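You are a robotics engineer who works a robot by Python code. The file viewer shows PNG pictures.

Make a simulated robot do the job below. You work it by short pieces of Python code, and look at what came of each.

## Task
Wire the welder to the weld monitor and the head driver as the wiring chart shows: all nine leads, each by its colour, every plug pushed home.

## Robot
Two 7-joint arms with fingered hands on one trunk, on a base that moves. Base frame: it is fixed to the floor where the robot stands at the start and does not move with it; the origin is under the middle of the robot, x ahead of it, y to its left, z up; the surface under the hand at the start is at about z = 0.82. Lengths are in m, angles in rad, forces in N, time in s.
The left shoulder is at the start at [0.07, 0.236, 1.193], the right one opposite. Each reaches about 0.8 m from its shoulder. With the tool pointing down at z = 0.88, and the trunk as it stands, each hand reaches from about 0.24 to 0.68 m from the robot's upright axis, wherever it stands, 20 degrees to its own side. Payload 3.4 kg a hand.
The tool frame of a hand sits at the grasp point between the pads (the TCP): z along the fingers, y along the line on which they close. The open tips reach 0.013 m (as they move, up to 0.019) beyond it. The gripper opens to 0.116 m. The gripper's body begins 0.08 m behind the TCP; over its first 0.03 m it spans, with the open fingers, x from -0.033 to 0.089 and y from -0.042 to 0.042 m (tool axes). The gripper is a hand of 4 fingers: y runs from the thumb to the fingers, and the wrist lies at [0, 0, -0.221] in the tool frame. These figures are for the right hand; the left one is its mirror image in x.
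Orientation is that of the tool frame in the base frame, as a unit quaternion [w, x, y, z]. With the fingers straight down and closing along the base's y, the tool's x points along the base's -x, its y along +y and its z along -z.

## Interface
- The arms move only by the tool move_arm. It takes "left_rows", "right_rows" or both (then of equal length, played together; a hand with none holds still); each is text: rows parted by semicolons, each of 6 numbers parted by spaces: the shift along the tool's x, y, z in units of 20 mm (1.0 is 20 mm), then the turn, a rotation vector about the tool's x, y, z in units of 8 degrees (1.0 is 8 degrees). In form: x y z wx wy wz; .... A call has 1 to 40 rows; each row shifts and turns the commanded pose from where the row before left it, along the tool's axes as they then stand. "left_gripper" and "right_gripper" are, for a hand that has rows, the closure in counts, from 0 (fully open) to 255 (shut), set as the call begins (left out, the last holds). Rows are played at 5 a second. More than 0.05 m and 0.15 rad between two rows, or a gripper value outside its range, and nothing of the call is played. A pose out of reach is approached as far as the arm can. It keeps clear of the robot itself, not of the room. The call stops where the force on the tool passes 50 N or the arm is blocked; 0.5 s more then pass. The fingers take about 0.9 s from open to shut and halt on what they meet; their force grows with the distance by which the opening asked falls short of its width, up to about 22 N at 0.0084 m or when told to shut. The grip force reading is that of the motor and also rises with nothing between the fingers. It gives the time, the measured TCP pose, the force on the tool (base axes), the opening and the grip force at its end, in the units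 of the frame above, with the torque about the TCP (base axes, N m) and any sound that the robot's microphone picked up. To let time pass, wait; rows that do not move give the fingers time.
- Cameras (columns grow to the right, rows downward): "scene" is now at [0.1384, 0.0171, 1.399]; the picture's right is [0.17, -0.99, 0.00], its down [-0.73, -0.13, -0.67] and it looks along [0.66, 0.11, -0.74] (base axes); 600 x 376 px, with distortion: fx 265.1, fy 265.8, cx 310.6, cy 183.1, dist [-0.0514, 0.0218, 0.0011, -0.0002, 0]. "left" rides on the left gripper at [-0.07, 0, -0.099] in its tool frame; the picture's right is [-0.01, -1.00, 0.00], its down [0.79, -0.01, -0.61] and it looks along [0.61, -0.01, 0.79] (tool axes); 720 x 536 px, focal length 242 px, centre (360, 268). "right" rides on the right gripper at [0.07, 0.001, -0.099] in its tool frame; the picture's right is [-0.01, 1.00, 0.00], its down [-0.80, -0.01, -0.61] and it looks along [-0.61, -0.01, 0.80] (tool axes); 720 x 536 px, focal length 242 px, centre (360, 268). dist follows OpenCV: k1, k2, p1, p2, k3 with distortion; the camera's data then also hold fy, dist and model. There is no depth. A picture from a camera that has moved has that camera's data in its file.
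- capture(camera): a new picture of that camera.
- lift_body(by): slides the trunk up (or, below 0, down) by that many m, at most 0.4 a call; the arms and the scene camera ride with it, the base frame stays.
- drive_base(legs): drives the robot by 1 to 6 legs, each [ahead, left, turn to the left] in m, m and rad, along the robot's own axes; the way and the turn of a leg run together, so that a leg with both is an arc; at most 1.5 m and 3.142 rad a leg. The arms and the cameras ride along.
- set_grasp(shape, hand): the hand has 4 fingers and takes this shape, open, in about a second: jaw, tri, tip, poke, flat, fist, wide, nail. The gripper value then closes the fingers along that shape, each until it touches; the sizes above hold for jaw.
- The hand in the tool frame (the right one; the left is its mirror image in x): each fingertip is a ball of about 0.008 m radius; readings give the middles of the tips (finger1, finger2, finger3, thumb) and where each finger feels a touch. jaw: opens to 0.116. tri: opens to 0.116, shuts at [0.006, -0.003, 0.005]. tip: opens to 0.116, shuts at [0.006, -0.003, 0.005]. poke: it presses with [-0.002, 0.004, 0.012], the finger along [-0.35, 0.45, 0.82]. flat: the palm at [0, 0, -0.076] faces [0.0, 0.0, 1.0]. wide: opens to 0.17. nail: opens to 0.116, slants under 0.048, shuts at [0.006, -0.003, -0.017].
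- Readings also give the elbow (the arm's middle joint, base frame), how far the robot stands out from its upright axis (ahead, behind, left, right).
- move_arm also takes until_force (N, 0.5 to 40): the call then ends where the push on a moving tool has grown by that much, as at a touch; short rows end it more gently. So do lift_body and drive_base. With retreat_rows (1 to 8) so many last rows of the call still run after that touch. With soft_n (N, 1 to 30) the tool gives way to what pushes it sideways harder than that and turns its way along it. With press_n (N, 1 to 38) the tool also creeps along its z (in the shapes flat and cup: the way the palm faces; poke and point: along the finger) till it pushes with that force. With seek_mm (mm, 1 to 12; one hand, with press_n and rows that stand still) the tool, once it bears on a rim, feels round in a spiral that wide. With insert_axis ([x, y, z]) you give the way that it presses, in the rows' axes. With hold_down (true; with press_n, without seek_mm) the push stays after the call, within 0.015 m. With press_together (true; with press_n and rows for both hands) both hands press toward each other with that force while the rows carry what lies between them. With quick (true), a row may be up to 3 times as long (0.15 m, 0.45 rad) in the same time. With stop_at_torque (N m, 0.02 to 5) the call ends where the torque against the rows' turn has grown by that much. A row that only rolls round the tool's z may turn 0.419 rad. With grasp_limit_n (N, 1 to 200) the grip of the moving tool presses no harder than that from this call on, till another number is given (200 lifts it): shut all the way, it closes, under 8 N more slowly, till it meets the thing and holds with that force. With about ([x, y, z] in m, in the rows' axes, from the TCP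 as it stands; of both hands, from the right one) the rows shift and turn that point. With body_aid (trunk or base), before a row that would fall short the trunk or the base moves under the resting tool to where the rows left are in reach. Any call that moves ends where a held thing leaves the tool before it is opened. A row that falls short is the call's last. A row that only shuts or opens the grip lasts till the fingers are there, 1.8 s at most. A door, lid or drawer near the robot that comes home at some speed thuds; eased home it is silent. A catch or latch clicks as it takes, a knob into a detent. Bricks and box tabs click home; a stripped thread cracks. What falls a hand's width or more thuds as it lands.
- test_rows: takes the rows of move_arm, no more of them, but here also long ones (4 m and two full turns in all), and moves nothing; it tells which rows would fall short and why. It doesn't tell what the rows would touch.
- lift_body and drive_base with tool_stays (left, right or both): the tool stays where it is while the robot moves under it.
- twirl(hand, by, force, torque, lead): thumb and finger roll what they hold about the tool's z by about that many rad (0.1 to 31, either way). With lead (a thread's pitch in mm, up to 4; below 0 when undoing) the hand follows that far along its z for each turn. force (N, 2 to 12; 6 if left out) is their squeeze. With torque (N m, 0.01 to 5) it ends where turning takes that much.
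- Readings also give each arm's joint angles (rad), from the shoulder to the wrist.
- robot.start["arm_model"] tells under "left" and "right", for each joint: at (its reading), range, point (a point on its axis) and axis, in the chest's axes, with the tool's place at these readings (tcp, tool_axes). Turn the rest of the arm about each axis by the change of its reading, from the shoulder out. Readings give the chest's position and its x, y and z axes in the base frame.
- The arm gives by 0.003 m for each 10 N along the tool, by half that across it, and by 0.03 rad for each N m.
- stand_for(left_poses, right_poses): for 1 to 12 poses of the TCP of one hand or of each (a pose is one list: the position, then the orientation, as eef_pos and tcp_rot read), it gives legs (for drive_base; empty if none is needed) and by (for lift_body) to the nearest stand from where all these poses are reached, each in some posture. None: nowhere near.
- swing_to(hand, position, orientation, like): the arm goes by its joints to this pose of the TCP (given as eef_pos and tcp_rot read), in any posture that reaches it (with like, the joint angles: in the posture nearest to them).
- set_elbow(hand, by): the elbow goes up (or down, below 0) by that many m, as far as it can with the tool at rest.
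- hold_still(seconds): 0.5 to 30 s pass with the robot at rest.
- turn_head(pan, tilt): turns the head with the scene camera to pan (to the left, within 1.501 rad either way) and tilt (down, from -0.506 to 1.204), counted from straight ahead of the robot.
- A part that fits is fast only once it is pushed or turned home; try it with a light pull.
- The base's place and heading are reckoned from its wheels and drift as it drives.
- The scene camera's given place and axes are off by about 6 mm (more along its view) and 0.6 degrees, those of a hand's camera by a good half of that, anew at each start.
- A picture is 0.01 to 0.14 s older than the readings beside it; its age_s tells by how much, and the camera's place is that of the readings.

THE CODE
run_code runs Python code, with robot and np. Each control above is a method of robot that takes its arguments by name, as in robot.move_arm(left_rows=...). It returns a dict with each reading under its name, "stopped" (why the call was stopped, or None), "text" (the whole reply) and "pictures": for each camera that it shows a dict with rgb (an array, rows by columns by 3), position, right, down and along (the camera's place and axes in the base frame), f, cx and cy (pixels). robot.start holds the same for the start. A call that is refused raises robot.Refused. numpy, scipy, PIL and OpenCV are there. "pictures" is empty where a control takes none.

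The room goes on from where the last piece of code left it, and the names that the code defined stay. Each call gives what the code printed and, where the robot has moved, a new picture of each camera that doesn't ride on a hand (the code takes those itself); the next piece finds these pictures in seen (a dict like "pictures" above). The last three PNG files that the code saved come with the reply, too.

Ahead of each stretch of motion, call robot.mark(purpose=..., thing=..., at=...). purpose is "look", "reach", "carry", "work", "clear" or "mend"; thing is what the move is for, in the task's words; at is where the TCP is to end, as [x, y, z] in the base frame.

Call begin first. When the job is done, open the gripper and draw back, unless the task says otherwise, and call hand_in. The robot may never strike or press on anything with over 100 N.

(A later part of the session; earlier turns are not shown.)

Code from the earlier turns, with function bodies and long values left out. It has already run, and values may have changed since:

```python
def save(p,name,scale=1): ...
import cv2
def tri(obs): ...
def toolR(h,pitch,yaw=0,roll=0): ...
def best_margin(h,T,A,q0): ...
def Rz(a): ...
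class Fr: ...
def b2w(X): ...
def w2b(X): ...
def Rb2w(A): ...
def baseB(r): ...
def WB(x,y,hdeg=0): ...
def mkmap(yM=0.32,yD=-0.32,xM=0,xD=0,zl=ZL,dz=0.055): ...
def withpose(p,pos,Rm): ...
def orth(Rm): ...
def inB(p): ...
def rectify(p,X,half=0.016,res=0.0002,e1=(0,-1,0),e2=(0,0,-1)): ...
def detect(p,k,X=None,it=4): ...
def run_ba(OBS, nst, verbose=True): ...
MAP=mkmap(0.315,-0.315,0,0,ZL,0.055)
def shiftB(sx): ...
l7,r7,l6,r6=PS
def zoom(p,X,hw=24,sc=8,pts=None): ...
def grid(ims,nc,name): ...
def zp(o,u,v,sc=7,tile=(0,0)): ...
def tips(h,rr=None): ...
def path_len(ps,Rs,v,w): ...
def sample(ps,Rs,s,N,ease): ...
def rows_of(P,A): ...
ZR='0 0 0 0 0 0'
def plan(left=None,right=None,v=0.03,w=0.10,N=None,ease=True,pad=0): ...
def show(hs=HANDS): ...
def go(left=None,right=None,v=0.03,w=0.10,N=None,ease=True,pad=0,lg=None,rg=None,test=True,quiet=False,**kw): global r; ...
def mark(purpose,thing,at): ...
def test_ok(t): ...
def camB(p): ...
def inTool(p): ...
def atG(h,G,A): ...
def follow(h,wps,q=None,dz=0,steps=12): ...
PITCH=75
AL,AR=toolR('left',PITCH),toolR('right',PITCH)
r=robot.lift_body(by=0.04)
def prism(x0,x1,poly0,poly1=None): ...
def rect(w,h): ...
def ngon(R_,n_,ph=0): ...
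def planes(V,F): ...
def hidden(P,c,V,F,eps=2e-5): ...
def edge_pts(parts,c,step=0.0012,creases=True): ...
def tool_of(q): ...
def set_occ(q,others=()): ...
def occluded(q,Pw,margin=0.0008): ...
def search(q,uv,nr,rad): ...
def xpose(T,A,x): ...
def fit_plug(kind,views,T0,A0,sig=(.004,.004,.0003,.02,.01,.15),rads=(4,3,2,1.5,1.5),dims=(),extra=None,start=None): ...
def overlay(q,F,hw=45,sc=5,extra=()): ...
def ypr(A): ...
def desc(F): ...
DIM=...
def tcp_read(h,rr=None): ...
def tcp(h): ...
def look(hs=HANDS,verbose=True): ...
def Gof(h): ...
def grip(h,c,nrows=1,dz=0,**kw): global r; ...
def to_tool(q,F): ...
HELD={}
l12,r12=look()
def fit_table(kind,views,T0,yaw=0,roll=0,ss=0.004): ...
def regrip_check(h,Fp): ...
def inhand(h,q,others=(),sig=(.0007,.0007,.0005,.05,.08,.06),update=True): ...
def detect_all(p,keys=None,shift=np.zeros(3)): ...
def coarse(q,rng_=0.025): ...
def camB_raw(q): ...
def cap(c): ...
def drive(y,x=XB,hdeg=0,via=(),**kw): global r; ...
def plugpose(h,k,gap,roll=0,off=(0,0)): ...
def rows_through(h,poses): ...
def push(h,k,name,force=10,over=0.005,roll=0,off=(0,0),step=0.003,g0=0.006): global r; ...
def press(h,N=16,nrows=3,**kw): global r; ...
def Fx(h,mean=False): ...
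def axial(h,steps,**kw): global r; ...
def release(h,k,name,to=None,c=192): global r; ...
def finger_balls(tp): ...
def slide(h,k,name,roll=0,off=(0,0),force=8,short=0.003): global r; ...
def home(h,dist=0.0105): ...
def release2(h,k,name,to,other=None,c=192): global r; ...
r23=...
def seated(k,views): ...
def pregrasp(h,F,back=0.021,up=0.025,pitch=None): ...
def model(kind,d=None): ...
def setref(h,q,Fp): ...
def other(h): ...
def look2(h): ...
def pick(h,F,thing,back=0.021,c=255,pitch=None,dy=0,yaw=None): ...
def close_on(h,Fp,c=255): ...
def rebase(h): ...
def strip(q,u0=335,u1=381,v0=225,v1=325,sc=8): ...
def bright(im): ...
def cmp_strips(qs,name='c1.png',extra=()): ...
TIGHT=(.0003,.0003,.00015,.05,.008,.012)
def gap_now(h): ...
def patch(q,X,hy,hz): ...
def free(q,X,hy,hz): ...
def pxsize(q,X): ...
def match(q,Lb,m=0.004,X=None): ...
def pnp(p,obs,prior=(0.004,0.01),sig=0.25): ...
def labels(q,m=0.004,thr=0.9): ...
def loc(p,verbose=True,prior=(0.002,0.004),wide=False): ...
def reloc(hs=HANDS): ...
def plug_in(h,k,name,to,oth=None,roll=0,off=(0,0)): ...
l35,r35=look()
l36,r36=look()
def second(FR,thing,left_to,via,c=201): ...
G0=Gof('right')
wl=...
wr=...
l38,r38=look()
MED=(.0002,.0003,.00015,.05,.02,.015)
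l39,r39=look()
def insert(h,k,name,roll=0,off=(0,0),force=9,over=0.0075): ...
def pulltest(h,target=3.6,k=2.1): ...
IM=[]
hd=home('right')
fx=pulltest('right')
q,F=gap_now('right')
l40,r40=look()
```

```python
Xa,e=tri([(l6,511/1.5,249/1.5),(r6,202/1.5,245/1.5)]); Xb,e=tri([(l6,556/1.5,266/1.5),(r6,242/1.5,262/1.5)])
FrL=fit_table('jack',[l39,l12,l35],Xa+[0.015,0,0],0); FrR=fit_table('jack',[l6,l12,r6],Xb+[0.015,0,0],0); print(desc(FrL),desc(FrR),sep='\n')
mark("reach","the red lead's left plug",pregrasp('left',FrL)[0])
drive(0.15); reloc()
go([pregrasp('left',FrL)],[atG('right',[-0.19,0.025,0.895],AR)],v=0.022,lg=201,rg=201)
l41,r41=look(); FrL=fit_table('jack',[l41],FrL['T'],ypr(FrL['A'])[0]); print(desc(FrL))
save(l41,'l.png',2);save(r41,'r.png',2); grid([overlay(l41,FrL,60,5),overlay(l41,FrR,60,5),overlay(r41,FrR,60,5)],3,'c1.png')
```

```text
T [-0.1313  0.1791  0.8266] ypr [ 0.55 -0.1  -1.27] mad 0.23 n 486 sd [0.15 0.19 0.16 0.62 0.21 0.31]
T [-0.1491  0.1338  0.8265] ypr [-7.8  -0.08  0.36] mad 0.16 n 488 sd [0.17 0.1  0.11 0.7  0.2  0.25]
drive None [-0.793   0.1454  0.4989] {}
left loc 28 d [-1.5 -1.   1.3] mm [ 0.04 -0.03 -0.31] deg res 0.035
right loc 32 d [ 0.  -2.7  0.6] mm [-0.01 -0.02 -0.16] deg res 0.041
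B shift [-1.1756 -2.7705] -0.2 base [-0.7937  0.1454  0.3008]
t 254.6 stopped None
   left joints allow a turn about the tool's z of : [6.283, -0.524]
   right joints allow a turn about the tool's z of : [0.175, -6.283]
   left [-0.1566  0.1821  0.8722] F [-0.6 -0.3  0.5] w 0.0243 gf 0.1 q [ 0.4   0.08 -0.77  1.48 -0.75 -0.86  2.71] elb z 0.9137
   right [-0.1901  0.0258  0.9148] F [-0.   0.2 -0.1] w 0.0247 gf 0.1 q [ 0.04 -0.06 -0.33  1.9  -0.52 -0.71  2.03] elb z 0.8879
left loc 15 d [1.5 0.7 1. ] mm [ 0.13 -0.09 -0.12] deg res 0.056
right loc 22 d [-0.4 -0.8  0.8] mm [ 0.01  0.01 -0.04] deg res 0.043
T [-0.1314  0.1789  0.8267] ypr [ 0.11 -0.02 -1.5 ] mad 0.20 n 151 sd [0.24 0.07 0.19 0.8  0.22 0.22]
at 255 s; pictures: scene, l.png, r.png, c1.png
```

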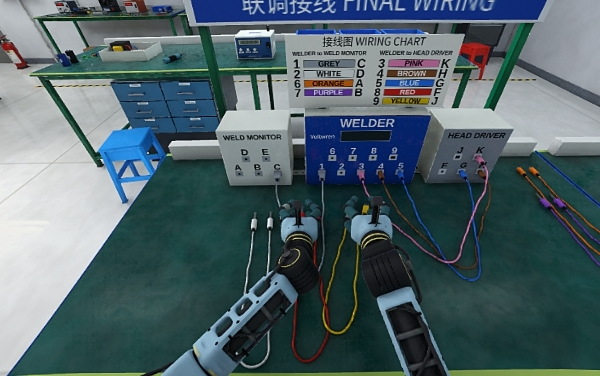

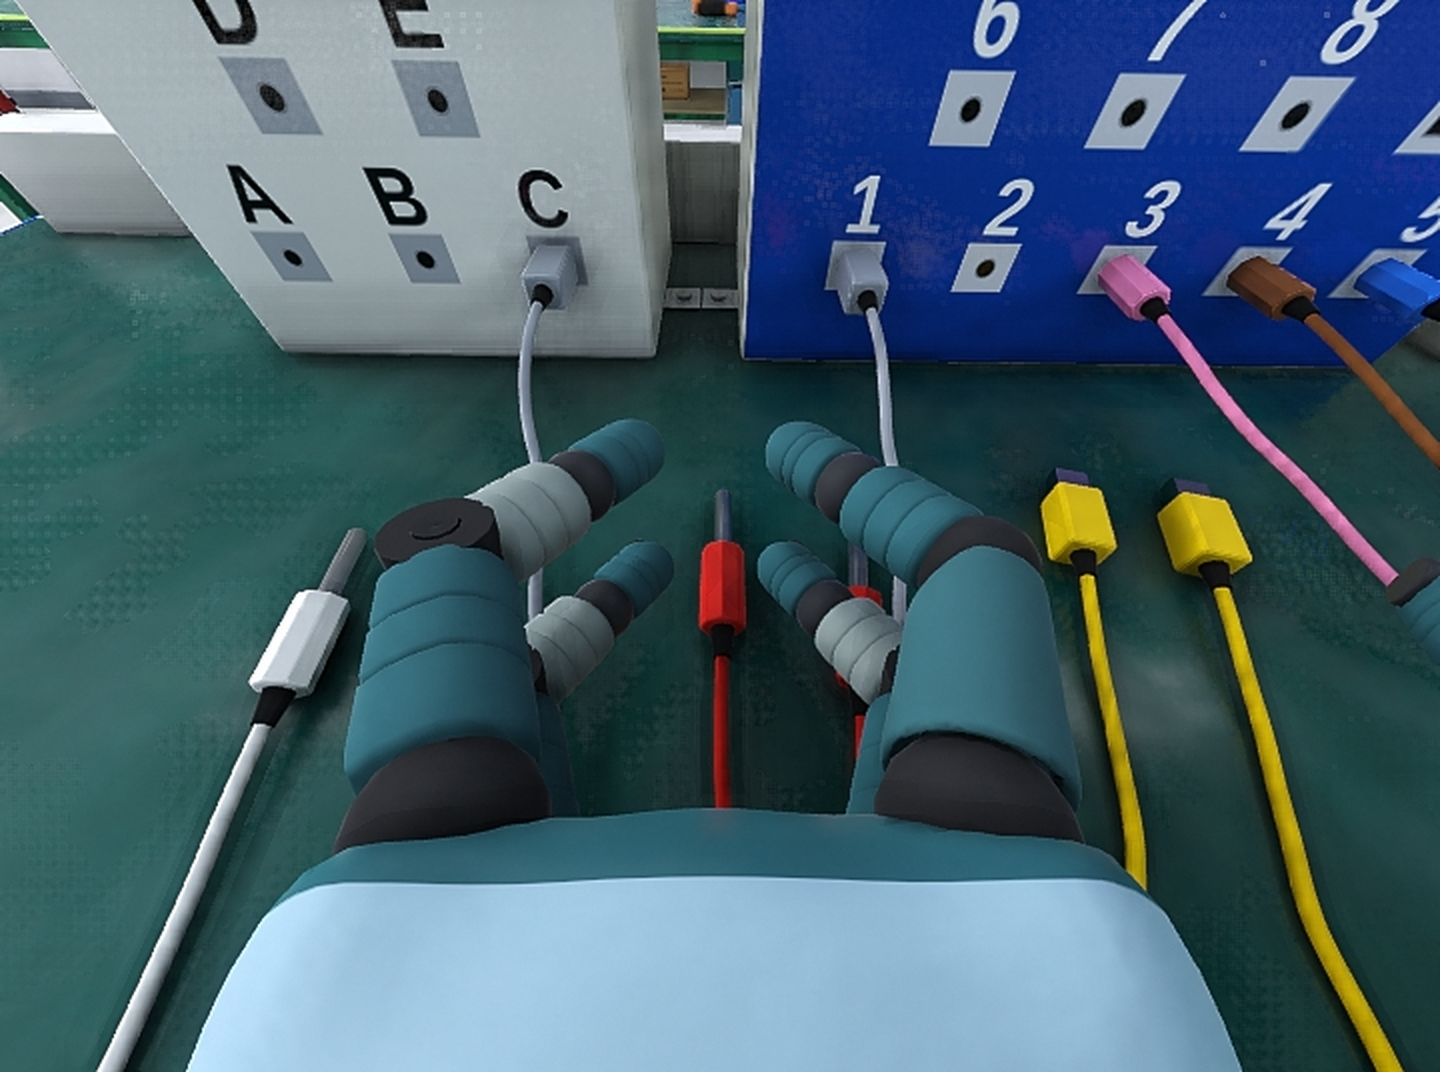

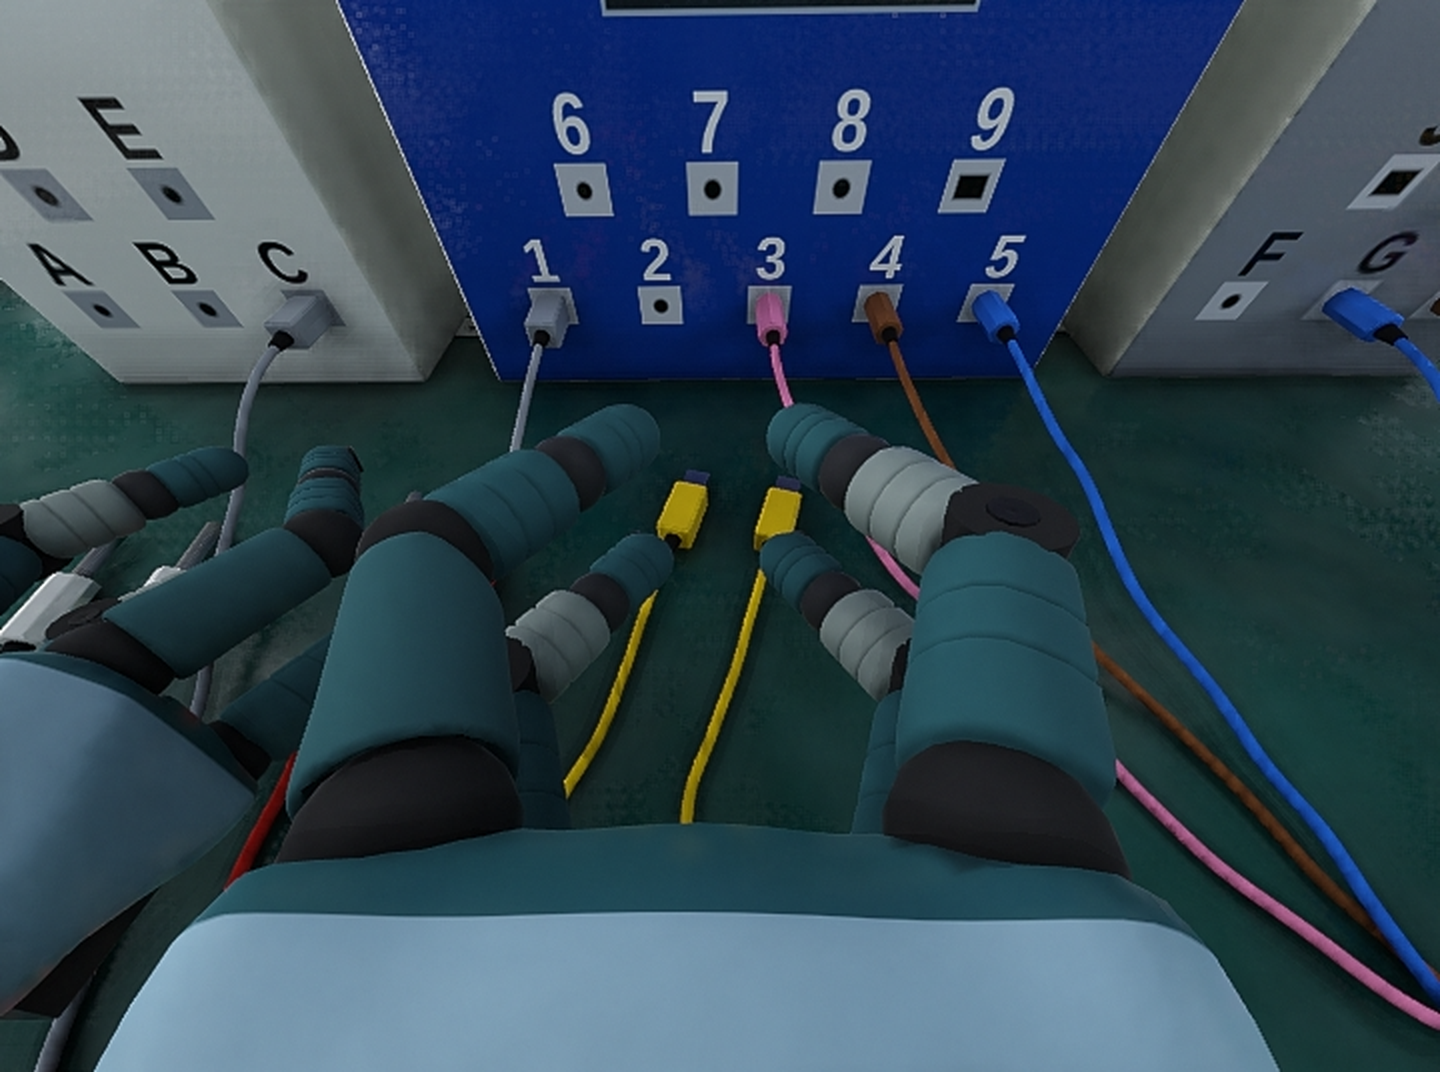

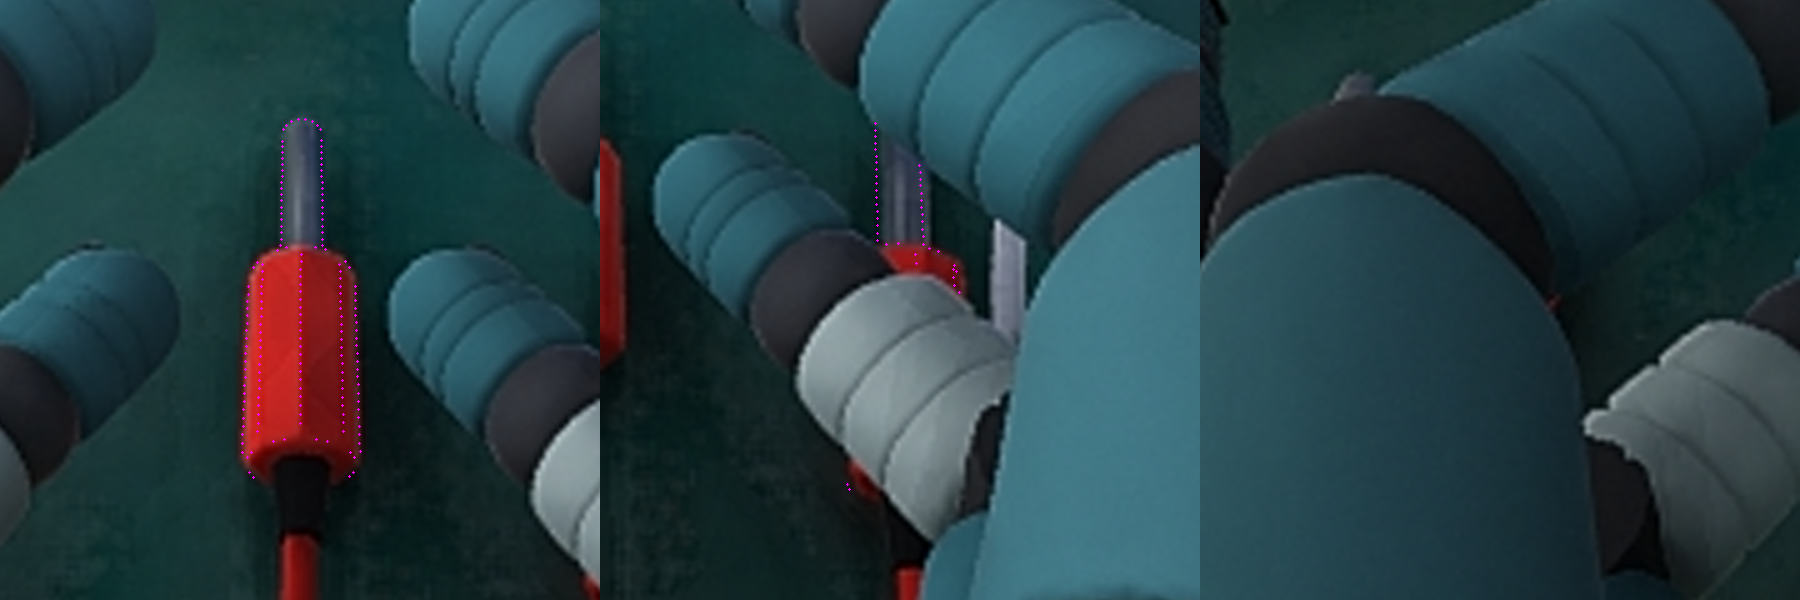

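```python
def topview(q,xc,yc,half=0.08,res=0.0003,z=0.822,gridmm=20):
    im,_,_,_=rectify(q,np.array([xc,yc,z]),half,res,(0,-1,0),(-1,0,0)); im=np.clip(im*1.3,0,255).astype('uint8').copy(); N=im.shape[0]
    for g in np.arange(-1,1,gridmm/1000):
        k=int(round((yc+half-g)/res))
        if 0<=k<N: im[::3,k]=(255,255,0); cv2.putText(im,'%d'%round(g*1000),(k+2,12),0,0.4,(255,255,255),1)
        k=int(round((xc+half-g)/res))
        if 0<=k<N: im[k,::3]=(255,255,0); cv2.putText(im,'%d'%round(g*1000),(2,k-2),0,0.4,(255,255,255),1)
    return im
grid([topview(q,-0.18,0.135) for q in (r23,l35,l39,l40,l41,r36)],3,'c1.png')
```

```text
at 255 s; pictures: c1.png
```

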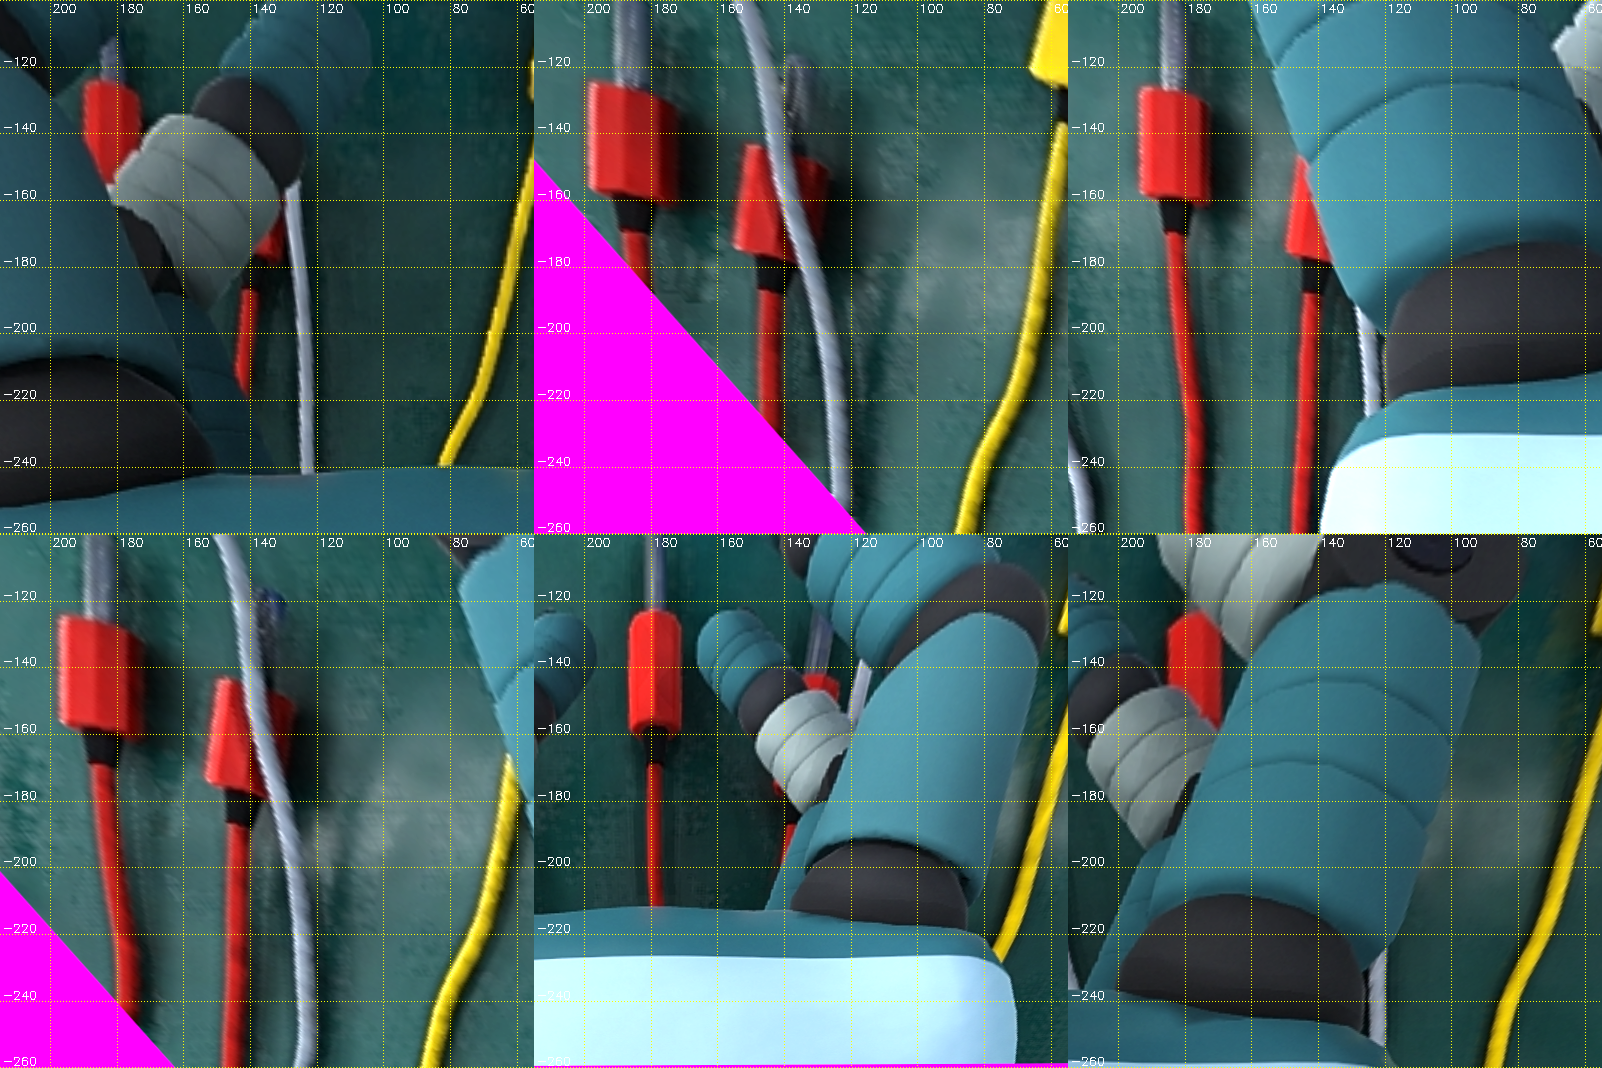

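```python
FrR=fit_table('jack',[l6,l12,r6,l41,l40],FrR['T'],-7.8); print(desc(FrR))
YAW=-5; A5=toolR('right',PITCH,YAW)
mark("reach","the red lead's right plug",atG('right',[-0.208,0.141,0.85],A5)[0])
go([atG('left',[-0.16,0.215,0.885],AL),atG('left',[-0.175,0.30,0.895],AL)],[atG('right',[-0.20,0.05,0.89],AR),atG('right',[-0.208,0.125,0.868],A5),atG('right',[-0.208,0.141,0.85],A5)],v=0.02,rg=231)
l42,r42=look(); FrR=fit_table('jack',[r42,l42],FrR['T'],-7.8); print(desc(FrR),Gof('right'),r['right_fingertips'])
save(r42,'r.png',2); grid([topview(q,-0.18,0.135) for q in (r42,l42)],2,'c1.png')
```

```text
T [-0.1492  0.1335  0.8267] ypr [-8.14 -0.34 -0.04] mad 0.27 n 683 sd [0.14 0.08 0.09 0.67 0.19 0.22]
t 257.2 stopped None
   left joints allow a turn about the tool's z of : [6.283, -1.222]
   right joints allow a turn about the tool's z of : [0.0, -6.283]
   left [-0.1744  0.3012  0.9159] F [0.4 0.2 0. ] w 0.0243 gf 0.0 q [ 0.28  0.44 -0.62  1.87 -0.43 -0.86  2.54] elb z 0.9201
   right [-0.2078  0.1426  0.8689] F [ 0.4 -0.6 -0.1] w 0.0111 gf 0.0 q [ 0.19 -0.11 -0.72  1.55 -1.03 -0.93  2.68] elb z 0.8981
left loc 18 d [-0.2  0.1 -0.2] mm [ 0.08 -0.01 -0.13] deg res 0.044
right loc 13 d [ 0.3 -0.7 -1. ] mm [-0.08 -0.15 -0.06] deg res 0.041
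T [-0.1494  0.133   0.8267] ypr [-7.76 -0.01  0.86] mad 0.15 n 271 sd [0.17 0.07 0.09 0.73 0.19 0.19] [-0.2079  0.1425  0.8494] [[0.0194, 0.0124, 0.0036], [-0.0193, 0.0144, 0.0051], [-0.0192, -0.0129, 0.0039], [0.0191, -0.0124, 0.0043]]
at 257 s; pictures: scene, r.png, c1.png
```

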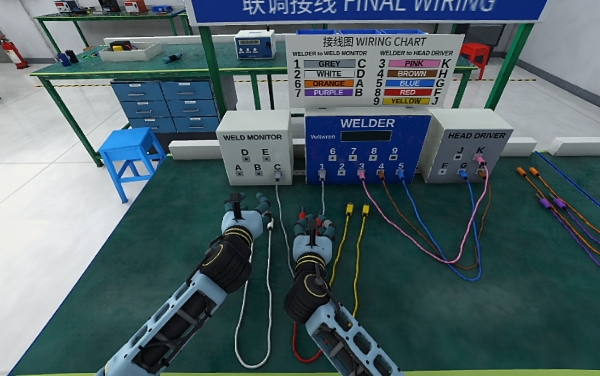

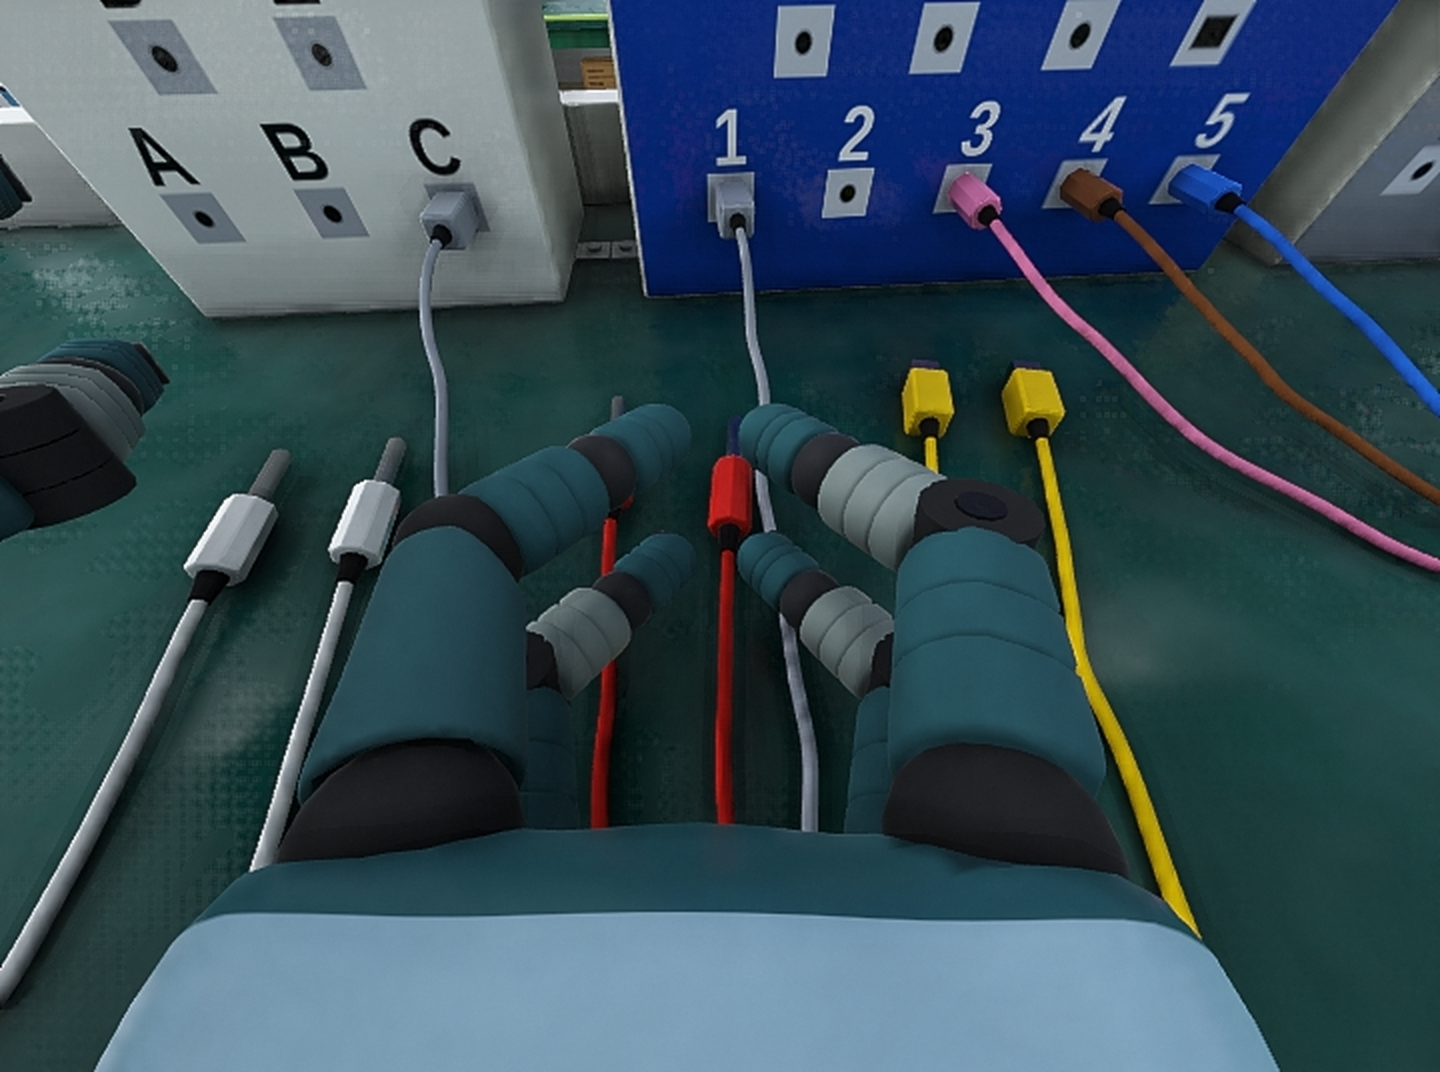

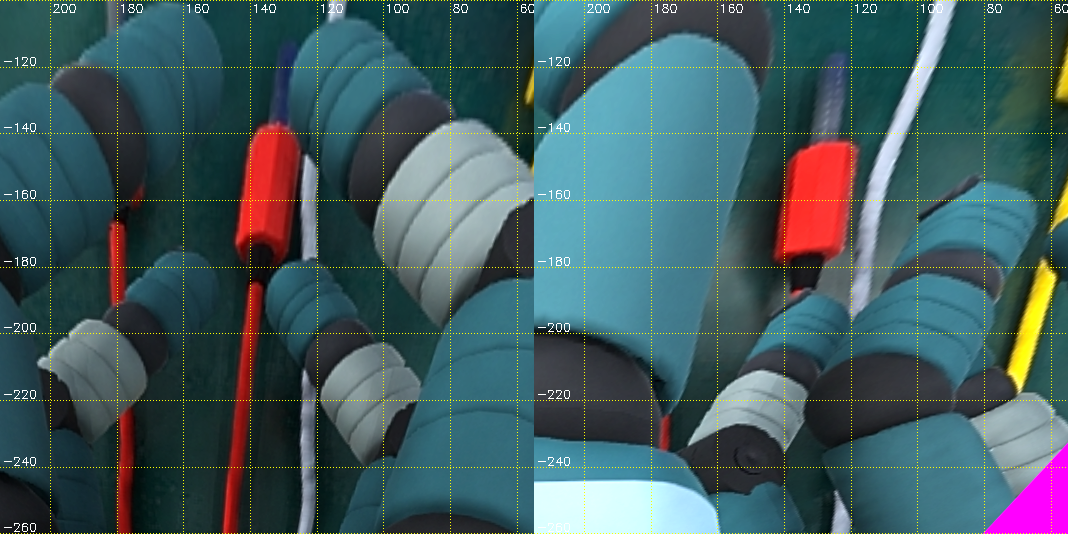

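```python
A70=toolR('right',70,YAW); A73=toolR('right',73,-6.5)
G=FrR['T']-FrR['A'][:,0]*0.0215; G[2]=0.8274
mark("reach","the red lead's right plug",atG('right',G,A73)[0])
go(right=[atG('right',[-0.207,0.1452,0.838],A70),atG('right',[-0.207,0.1452,0.8272],A70)],v=0.005,w=0.05,ease=False,until_force=3)
q,o=look2('right'); print(Gof('right')); im1=zoom(q,np.array([-0.19,0.135,0.825]),90,3)[0]
a=plan(right=[atG('right',[-0.198,0.140,0.8274],A70),atG('right',G,A73)],v=0.006,w=0.04,ease=False); a['right_rows']='; '.join([ZR,ZR,a['right_rows']])
r=robot.move_arm(**a,right_gripper=199,until_force=6); show(['right'])
q,o=look2('right'); Fp=fit_table('jack',[q],FrR['T'],-7.8); Gn=Gof('right'); print(Gn,Rz(-np.radians(ypr(Fp['A'])[0]))@(Gn-Fp['T'])*1000,desc(Fp))
grid([im1,zoom(q,np.array([-0.17,0.135,0.825]),90,3)[0]]+[zoom(p,np.array([-0.17,0.135,0.825]),90,3)[0] for p in o],3,'c1.png'); save(q,'r.png',2)
```

```text
t 258.8 stopped None
   right joints allow a turn about the tool's z of : [0.0, -6.283]
   right [-0.2054  0.1447  0.8468] F [-0.2  0.2  0.1] w 0.0111 gf 0.0 q [ 0.22 -0.12 -0.71  1.49 -0.95 -0.96  2.66] elb z 0.9036
[-0.2069  0.1445  0.8284]
t 261.6 stopped None
   right joints allow a turn about the tool's z of : [0.0, -6.283]
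   right [-0.1709  0.1366  0.8456] F [-1.4  0.2  0.8] w 0.0258 gf 0.1 q [ 0.33 -0.12 -0.71  1.34 -0.98 -0.92  2.77] elb z 0.911
[-0.1709  0.1359  0.8273] [-21.8144  -0.2412   0.643 ] T [-0.1493  0.1332  0.8267] ypr [-7.8  -0.03  0.44] mad 0.15 n 111 sd [0.25 0.05 0.19 0.81 0.22 0.16]
at 262 s; pictures: scene, c1.png, r.png
```

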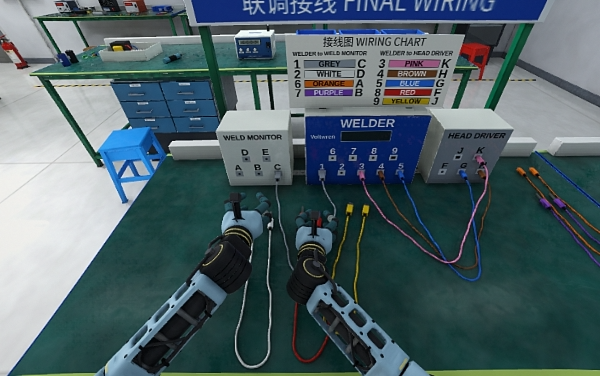

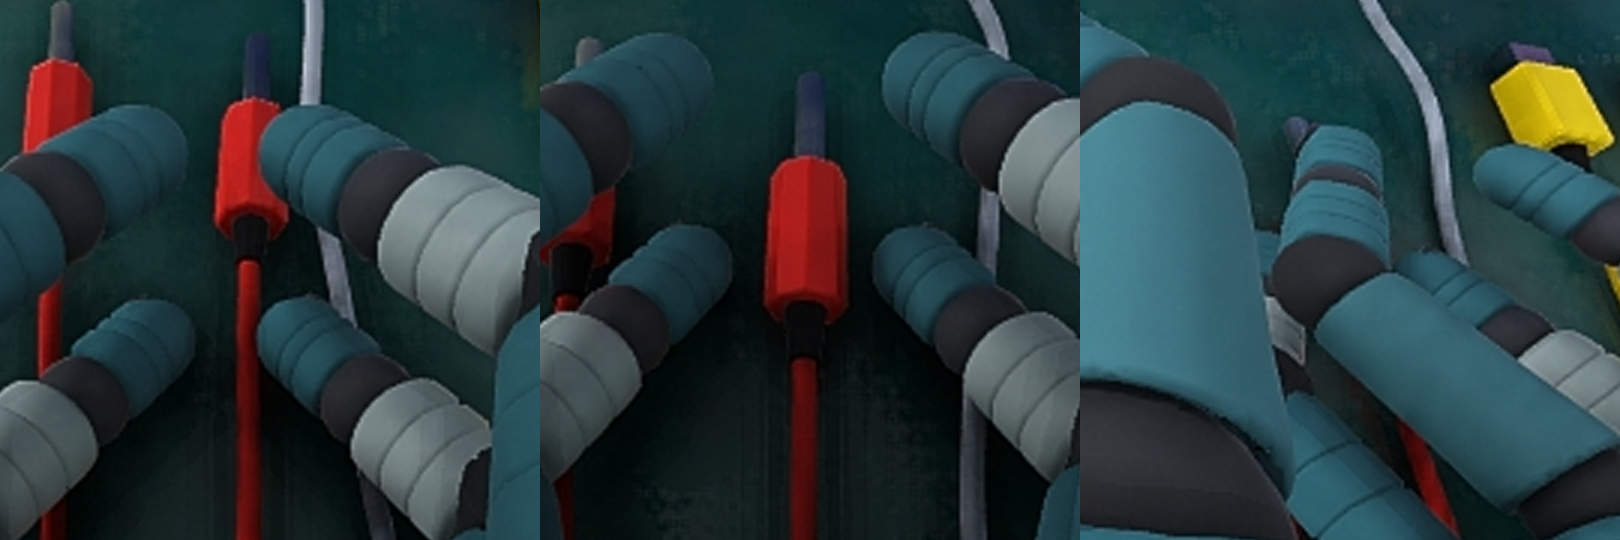

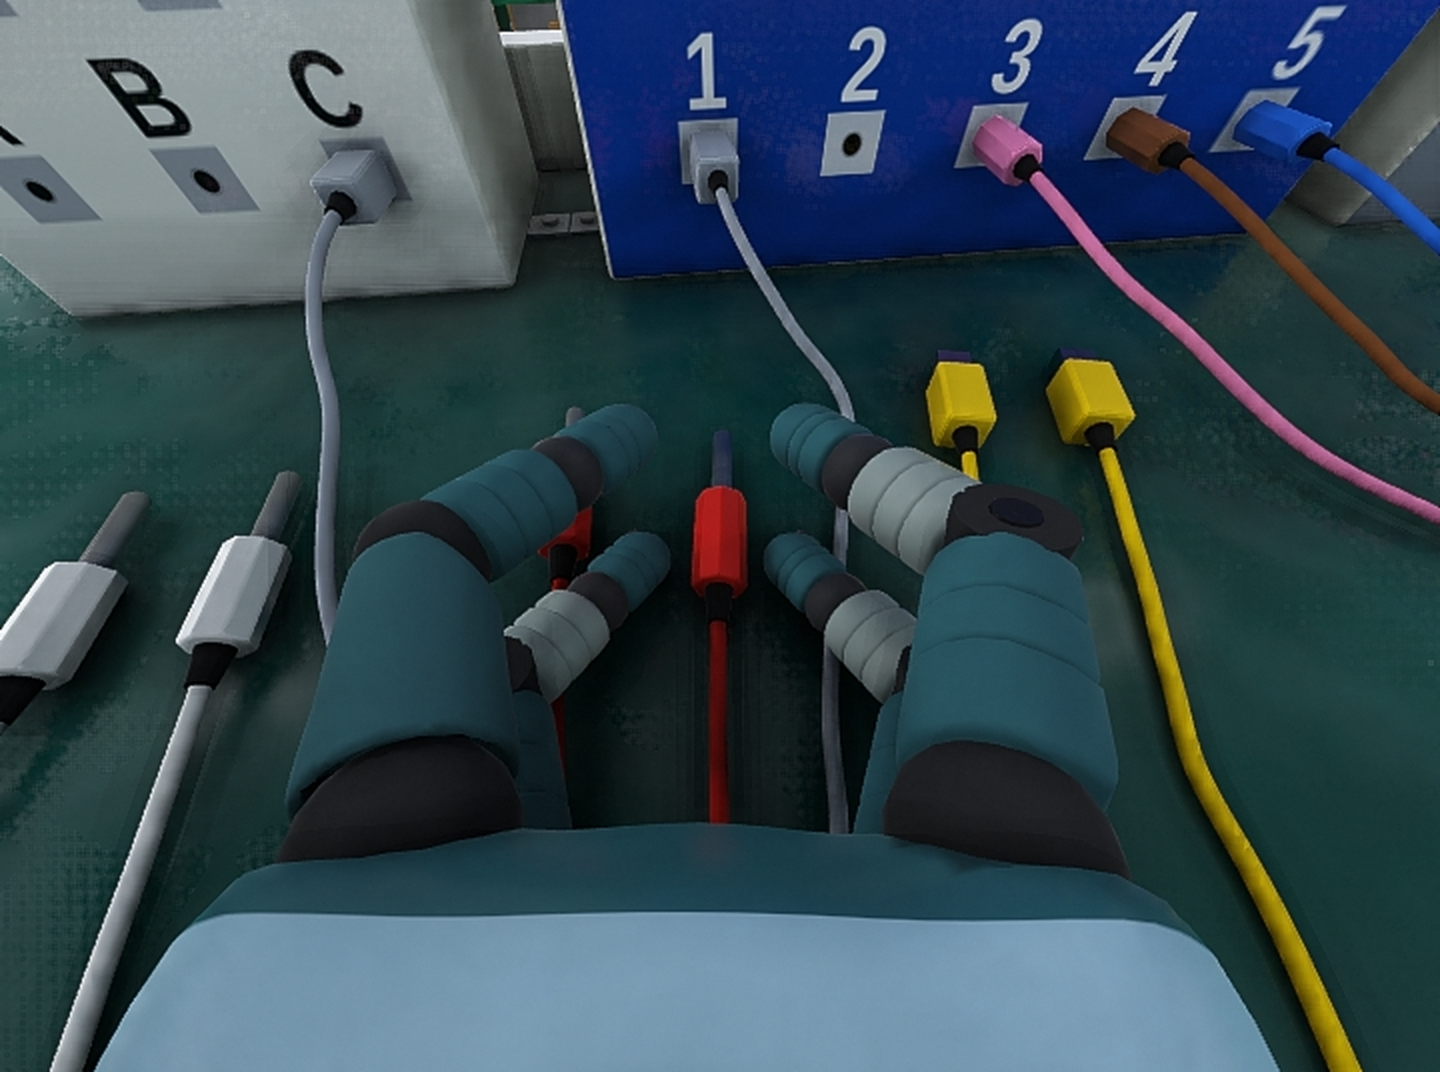

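```python
IM=[]
q,o,F=close_on('right',Fp); IM.append(overlay(q,F,60,4)); assert r['right_finger_force']>15
G0=Gof('right'); A0=tcp('right')[1]; mark("reach","the red lead's left plug",pregrasp('left',FrL)[0])
go([atG('left',[-0.17,0.29,0.893],AL),atG('left',[-0.165,0.205,0.868],AL),pregrasp('left',FrL)],[atG('right',G0+[-0.002,-0.003,0.025],A0),atG('right',[-0.165,0.03,0.885],AR)],v=0.02)
l43,r43=look(); FrL=fit_table('jack',[l43],FrL['T'],0.3); print(desc(FrL))
Fb=inhand('right',r43,[l43],sig=(.0005,.0005,.0003,.05,.02,.03)); rebase('right'); HELD['right']['q0']=r43
IM+=[overlay(l43,FrL,60,4),overlay(r43,Fb,60,4),overlay(l43,Fb,80,3)]; grid(IM,2,'c1.png'); save(l43,'l.png',2)
```

```text
t 263.6 stopped None
   left_mean force : [-0.03, -0.04, 0.12]
   right_mean force : [0.25, 0.22, 0.89]
   right_touch : [None, [-0.019, 0.0092, 0.0056], [-0.0182, -0.0052, 0.0049], None]
   right joints allow a turn about the tool's z of : [0.0, -6.283]
   right [-0.1707  0.1369  0.8458] F [ 0.3 -0.4  0.6] w 0.0001 gf 21.7 q [ 0.34 -0.12 -0.71  1.34 -0.98 -0.92  2.77] elb z 0.911
   tips [[0.019, 0.007, 0.0064], [-0.0193, 0.0133, 0.0045], [-0.0189, -0.0108, 0.0053], [0.0185, -0.003, 0.0047]]
ref T [-0.1497  0.1329  0.8265] ypr [-7.48  0.    6.49] mad 0.11 n 130 sd [0.19 0.08 0.15 1.34 0.43 0.41]
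in tool [-13.6004   0.7297  25.5787]
t 266.4 stopped None
   right_touch : [None, [-0.019, 0.0087, 0.0054], [-0.0179, -0.0064, 0.0037], None]
   left joints allow a turn about the tool's z of : [6.283, -0.524]
   right joints allow a turn about the tool's z of : [1.047, -6.283]
   left [-0.1582  0.1778  0.8721] F [-0.3 -0.1  0.1] w 0.0243 gf 0.0 q [ 0.39  0.08 -0.77  1.49 -0.75 -0.86  2.69] elb z 0.915
   right [-0.1645  0.0283  0.9031] F [ 0.1 -0.  -0.8] w 0.0001 gf 21.9 q [ 0.25  0.21 -0.55  1.77 -0.54 -0.81  2.43] elb z 0.9009
left loc 15 d [-0.7  0.4 -0.6] mm [ 0.09  0.06 -0.09] deg res 0.053
right loc 20 d [ 0.2 -1.   0.1] mm [-0.04  0.01 -0.02] deg res 0.043
T [-0.1313  0.1787  0.8267] ypr [-0.41 -0.03 -0.72] mad 0.21 n 159 sd [0.25 0.07 0.2  0.78 0.22 0.23]
right tip [-115.6519   27.661   884.7598] shift in hand [ 0.16 -0.19 -0.05] [ 0.4 -0.7 -0. ] ypr [-0.89 -2.58  7.23] mad 0.18 n 128
at 266 s; pictures: scene, c1.png, l.png
```

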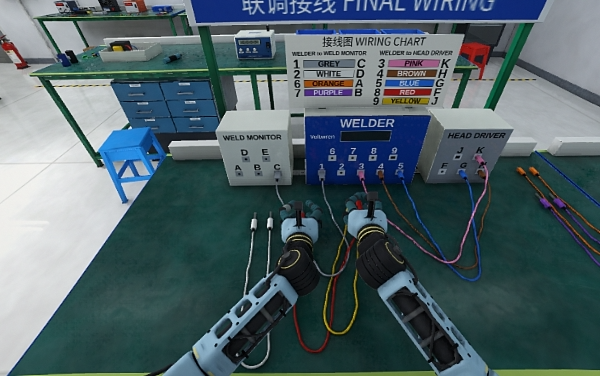

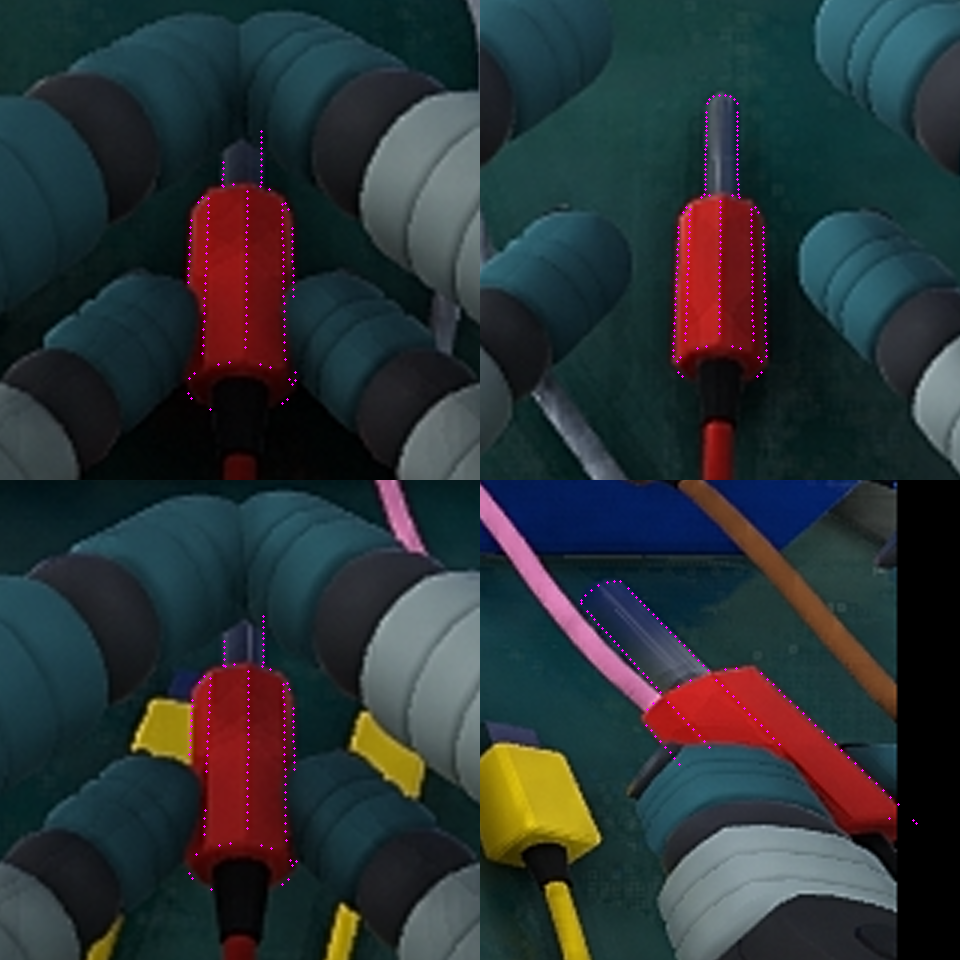

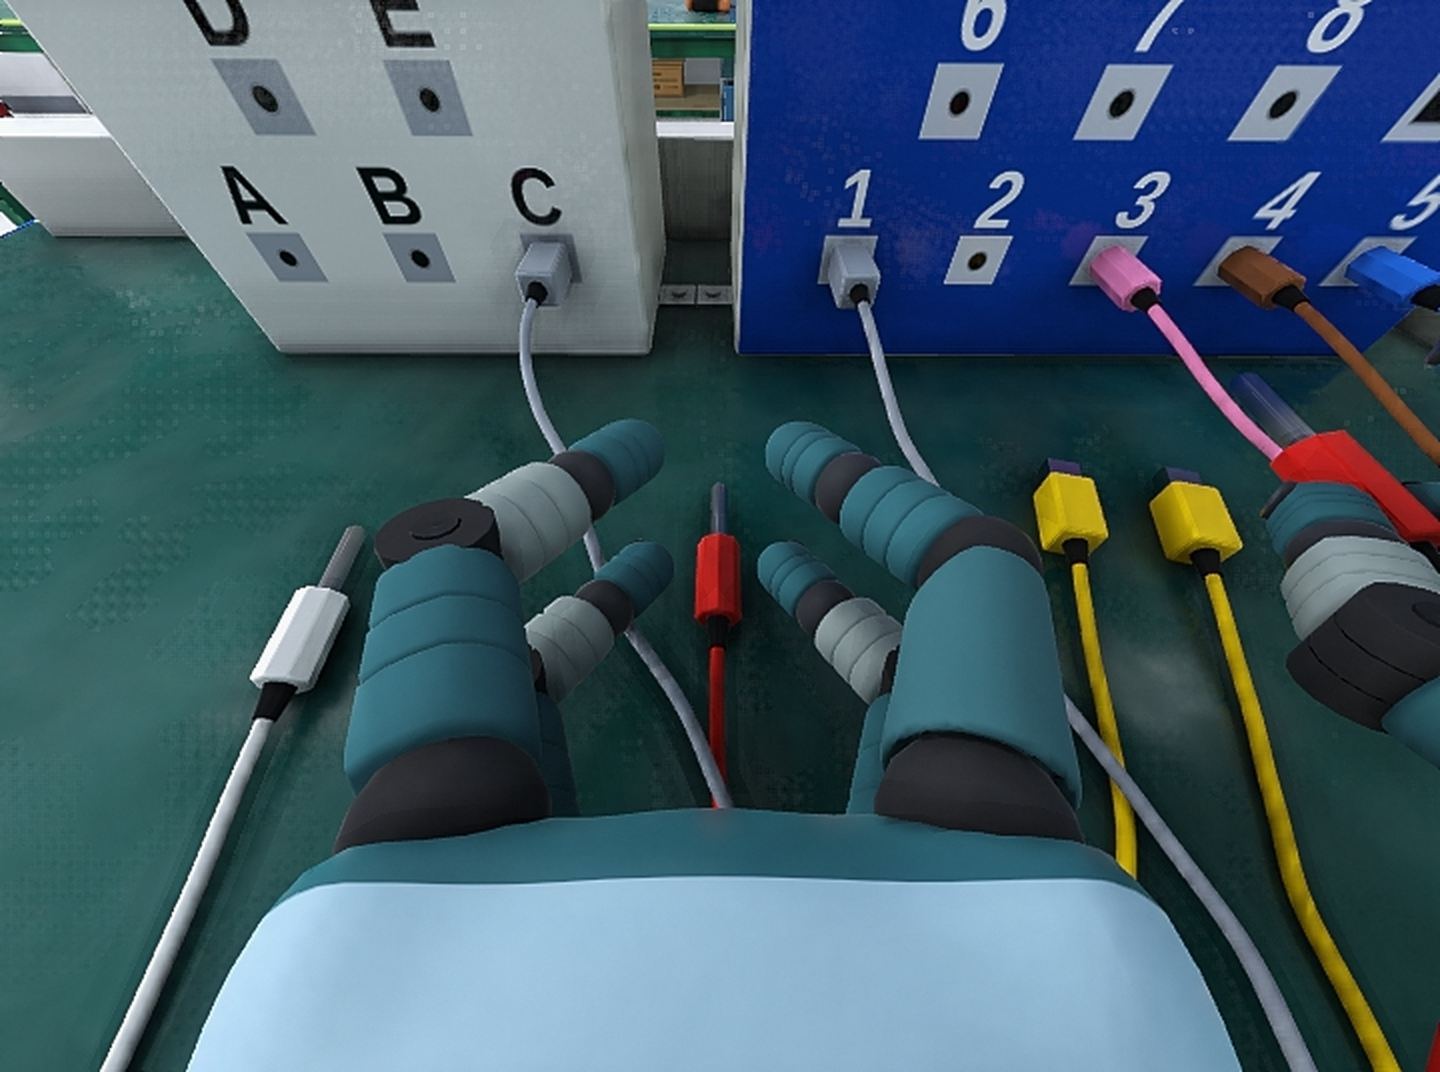

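```python
IM=[]
q,o,F=pick('left',FrL,"the red lead's left plug",pitch=72,back=0.0212); IM.append(overlay(q,F,60,4)); IM+=[overlay(p,F,60,4) for p in o]; assert r['left_finger_force']>15
grid(IM,2,'c1.png'); save(q,'l.png',1.5); save(cap('scene'),'s.png',2)
```

```text
t 268.2 stopped None
   left_touch : [None, [0.0265, 0.0195, 0.0079], None, None]
   right_touch : [None, [-0.0188, 0.0095, 0.006], [-0.018, -0.0059, 0.0044], None]
   left joints allow a turn about the tool's z of : [6.283, -0.524]
   left [-0.1515  0.1796  0.8475] F [-0.3 -0.1  2.1] w 0.0244 gf 0.1 q [ 0.4   0.06 -0.76  1.41 -0.73 -0.82  2.7 ] elb z 0.9135
grip point in plug frame [-20.9942   0.0467   0.4052] 9 T [-0.1312  0.1791  0.8267] ypr [-0.38 -0.03 -2.89] mad 0.19 n 164 sd [0.24 0.05 0.19 0.71 0.21 0.16]
t 270.0 stopped None
   left_mean force : [-0.84, -0.87, 2.49]
   left_touch : [None, [0.0188, 0.0093, 0.0043], [0.0188, -0.006, 0.0047], None]
   right_mean force : [0.01, -0.17, -0.2]
   right_touch : [None, [-0.0192, 0.0091, 0.0053], [-0.0178, -0.006, 0.004], None]
   left joints allow a turn about the tool's z of : [6.283, -0.524]
   left [-0.1514  0.1799  0.8474] F [2.  0.6 3.1] w 0.0 gf 21.6 q [ 0.4   0.06 -0.76  1.41 -0.72 -0.82  2.7 ] elb z 0.9143
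   tips [[-0.0193, 0.0056, 0.005], [0.0193, 0.0139, 0.0051], [0.0192, -0.0099, 0.0042], [-0.0185, -0.0036, 0.0037]]
ref T [-0.1319  0.1825  0.8268] ypr [ 0.7  -0.84 -9.31] mad 0.14 n 157 sd [0.2  0.1  0.16 1.06 0.43 0.43]
in tool [12.9593  3.0628 24.3021]
at 270 s; pictures: scene, c1.png, l.png, s.png
```

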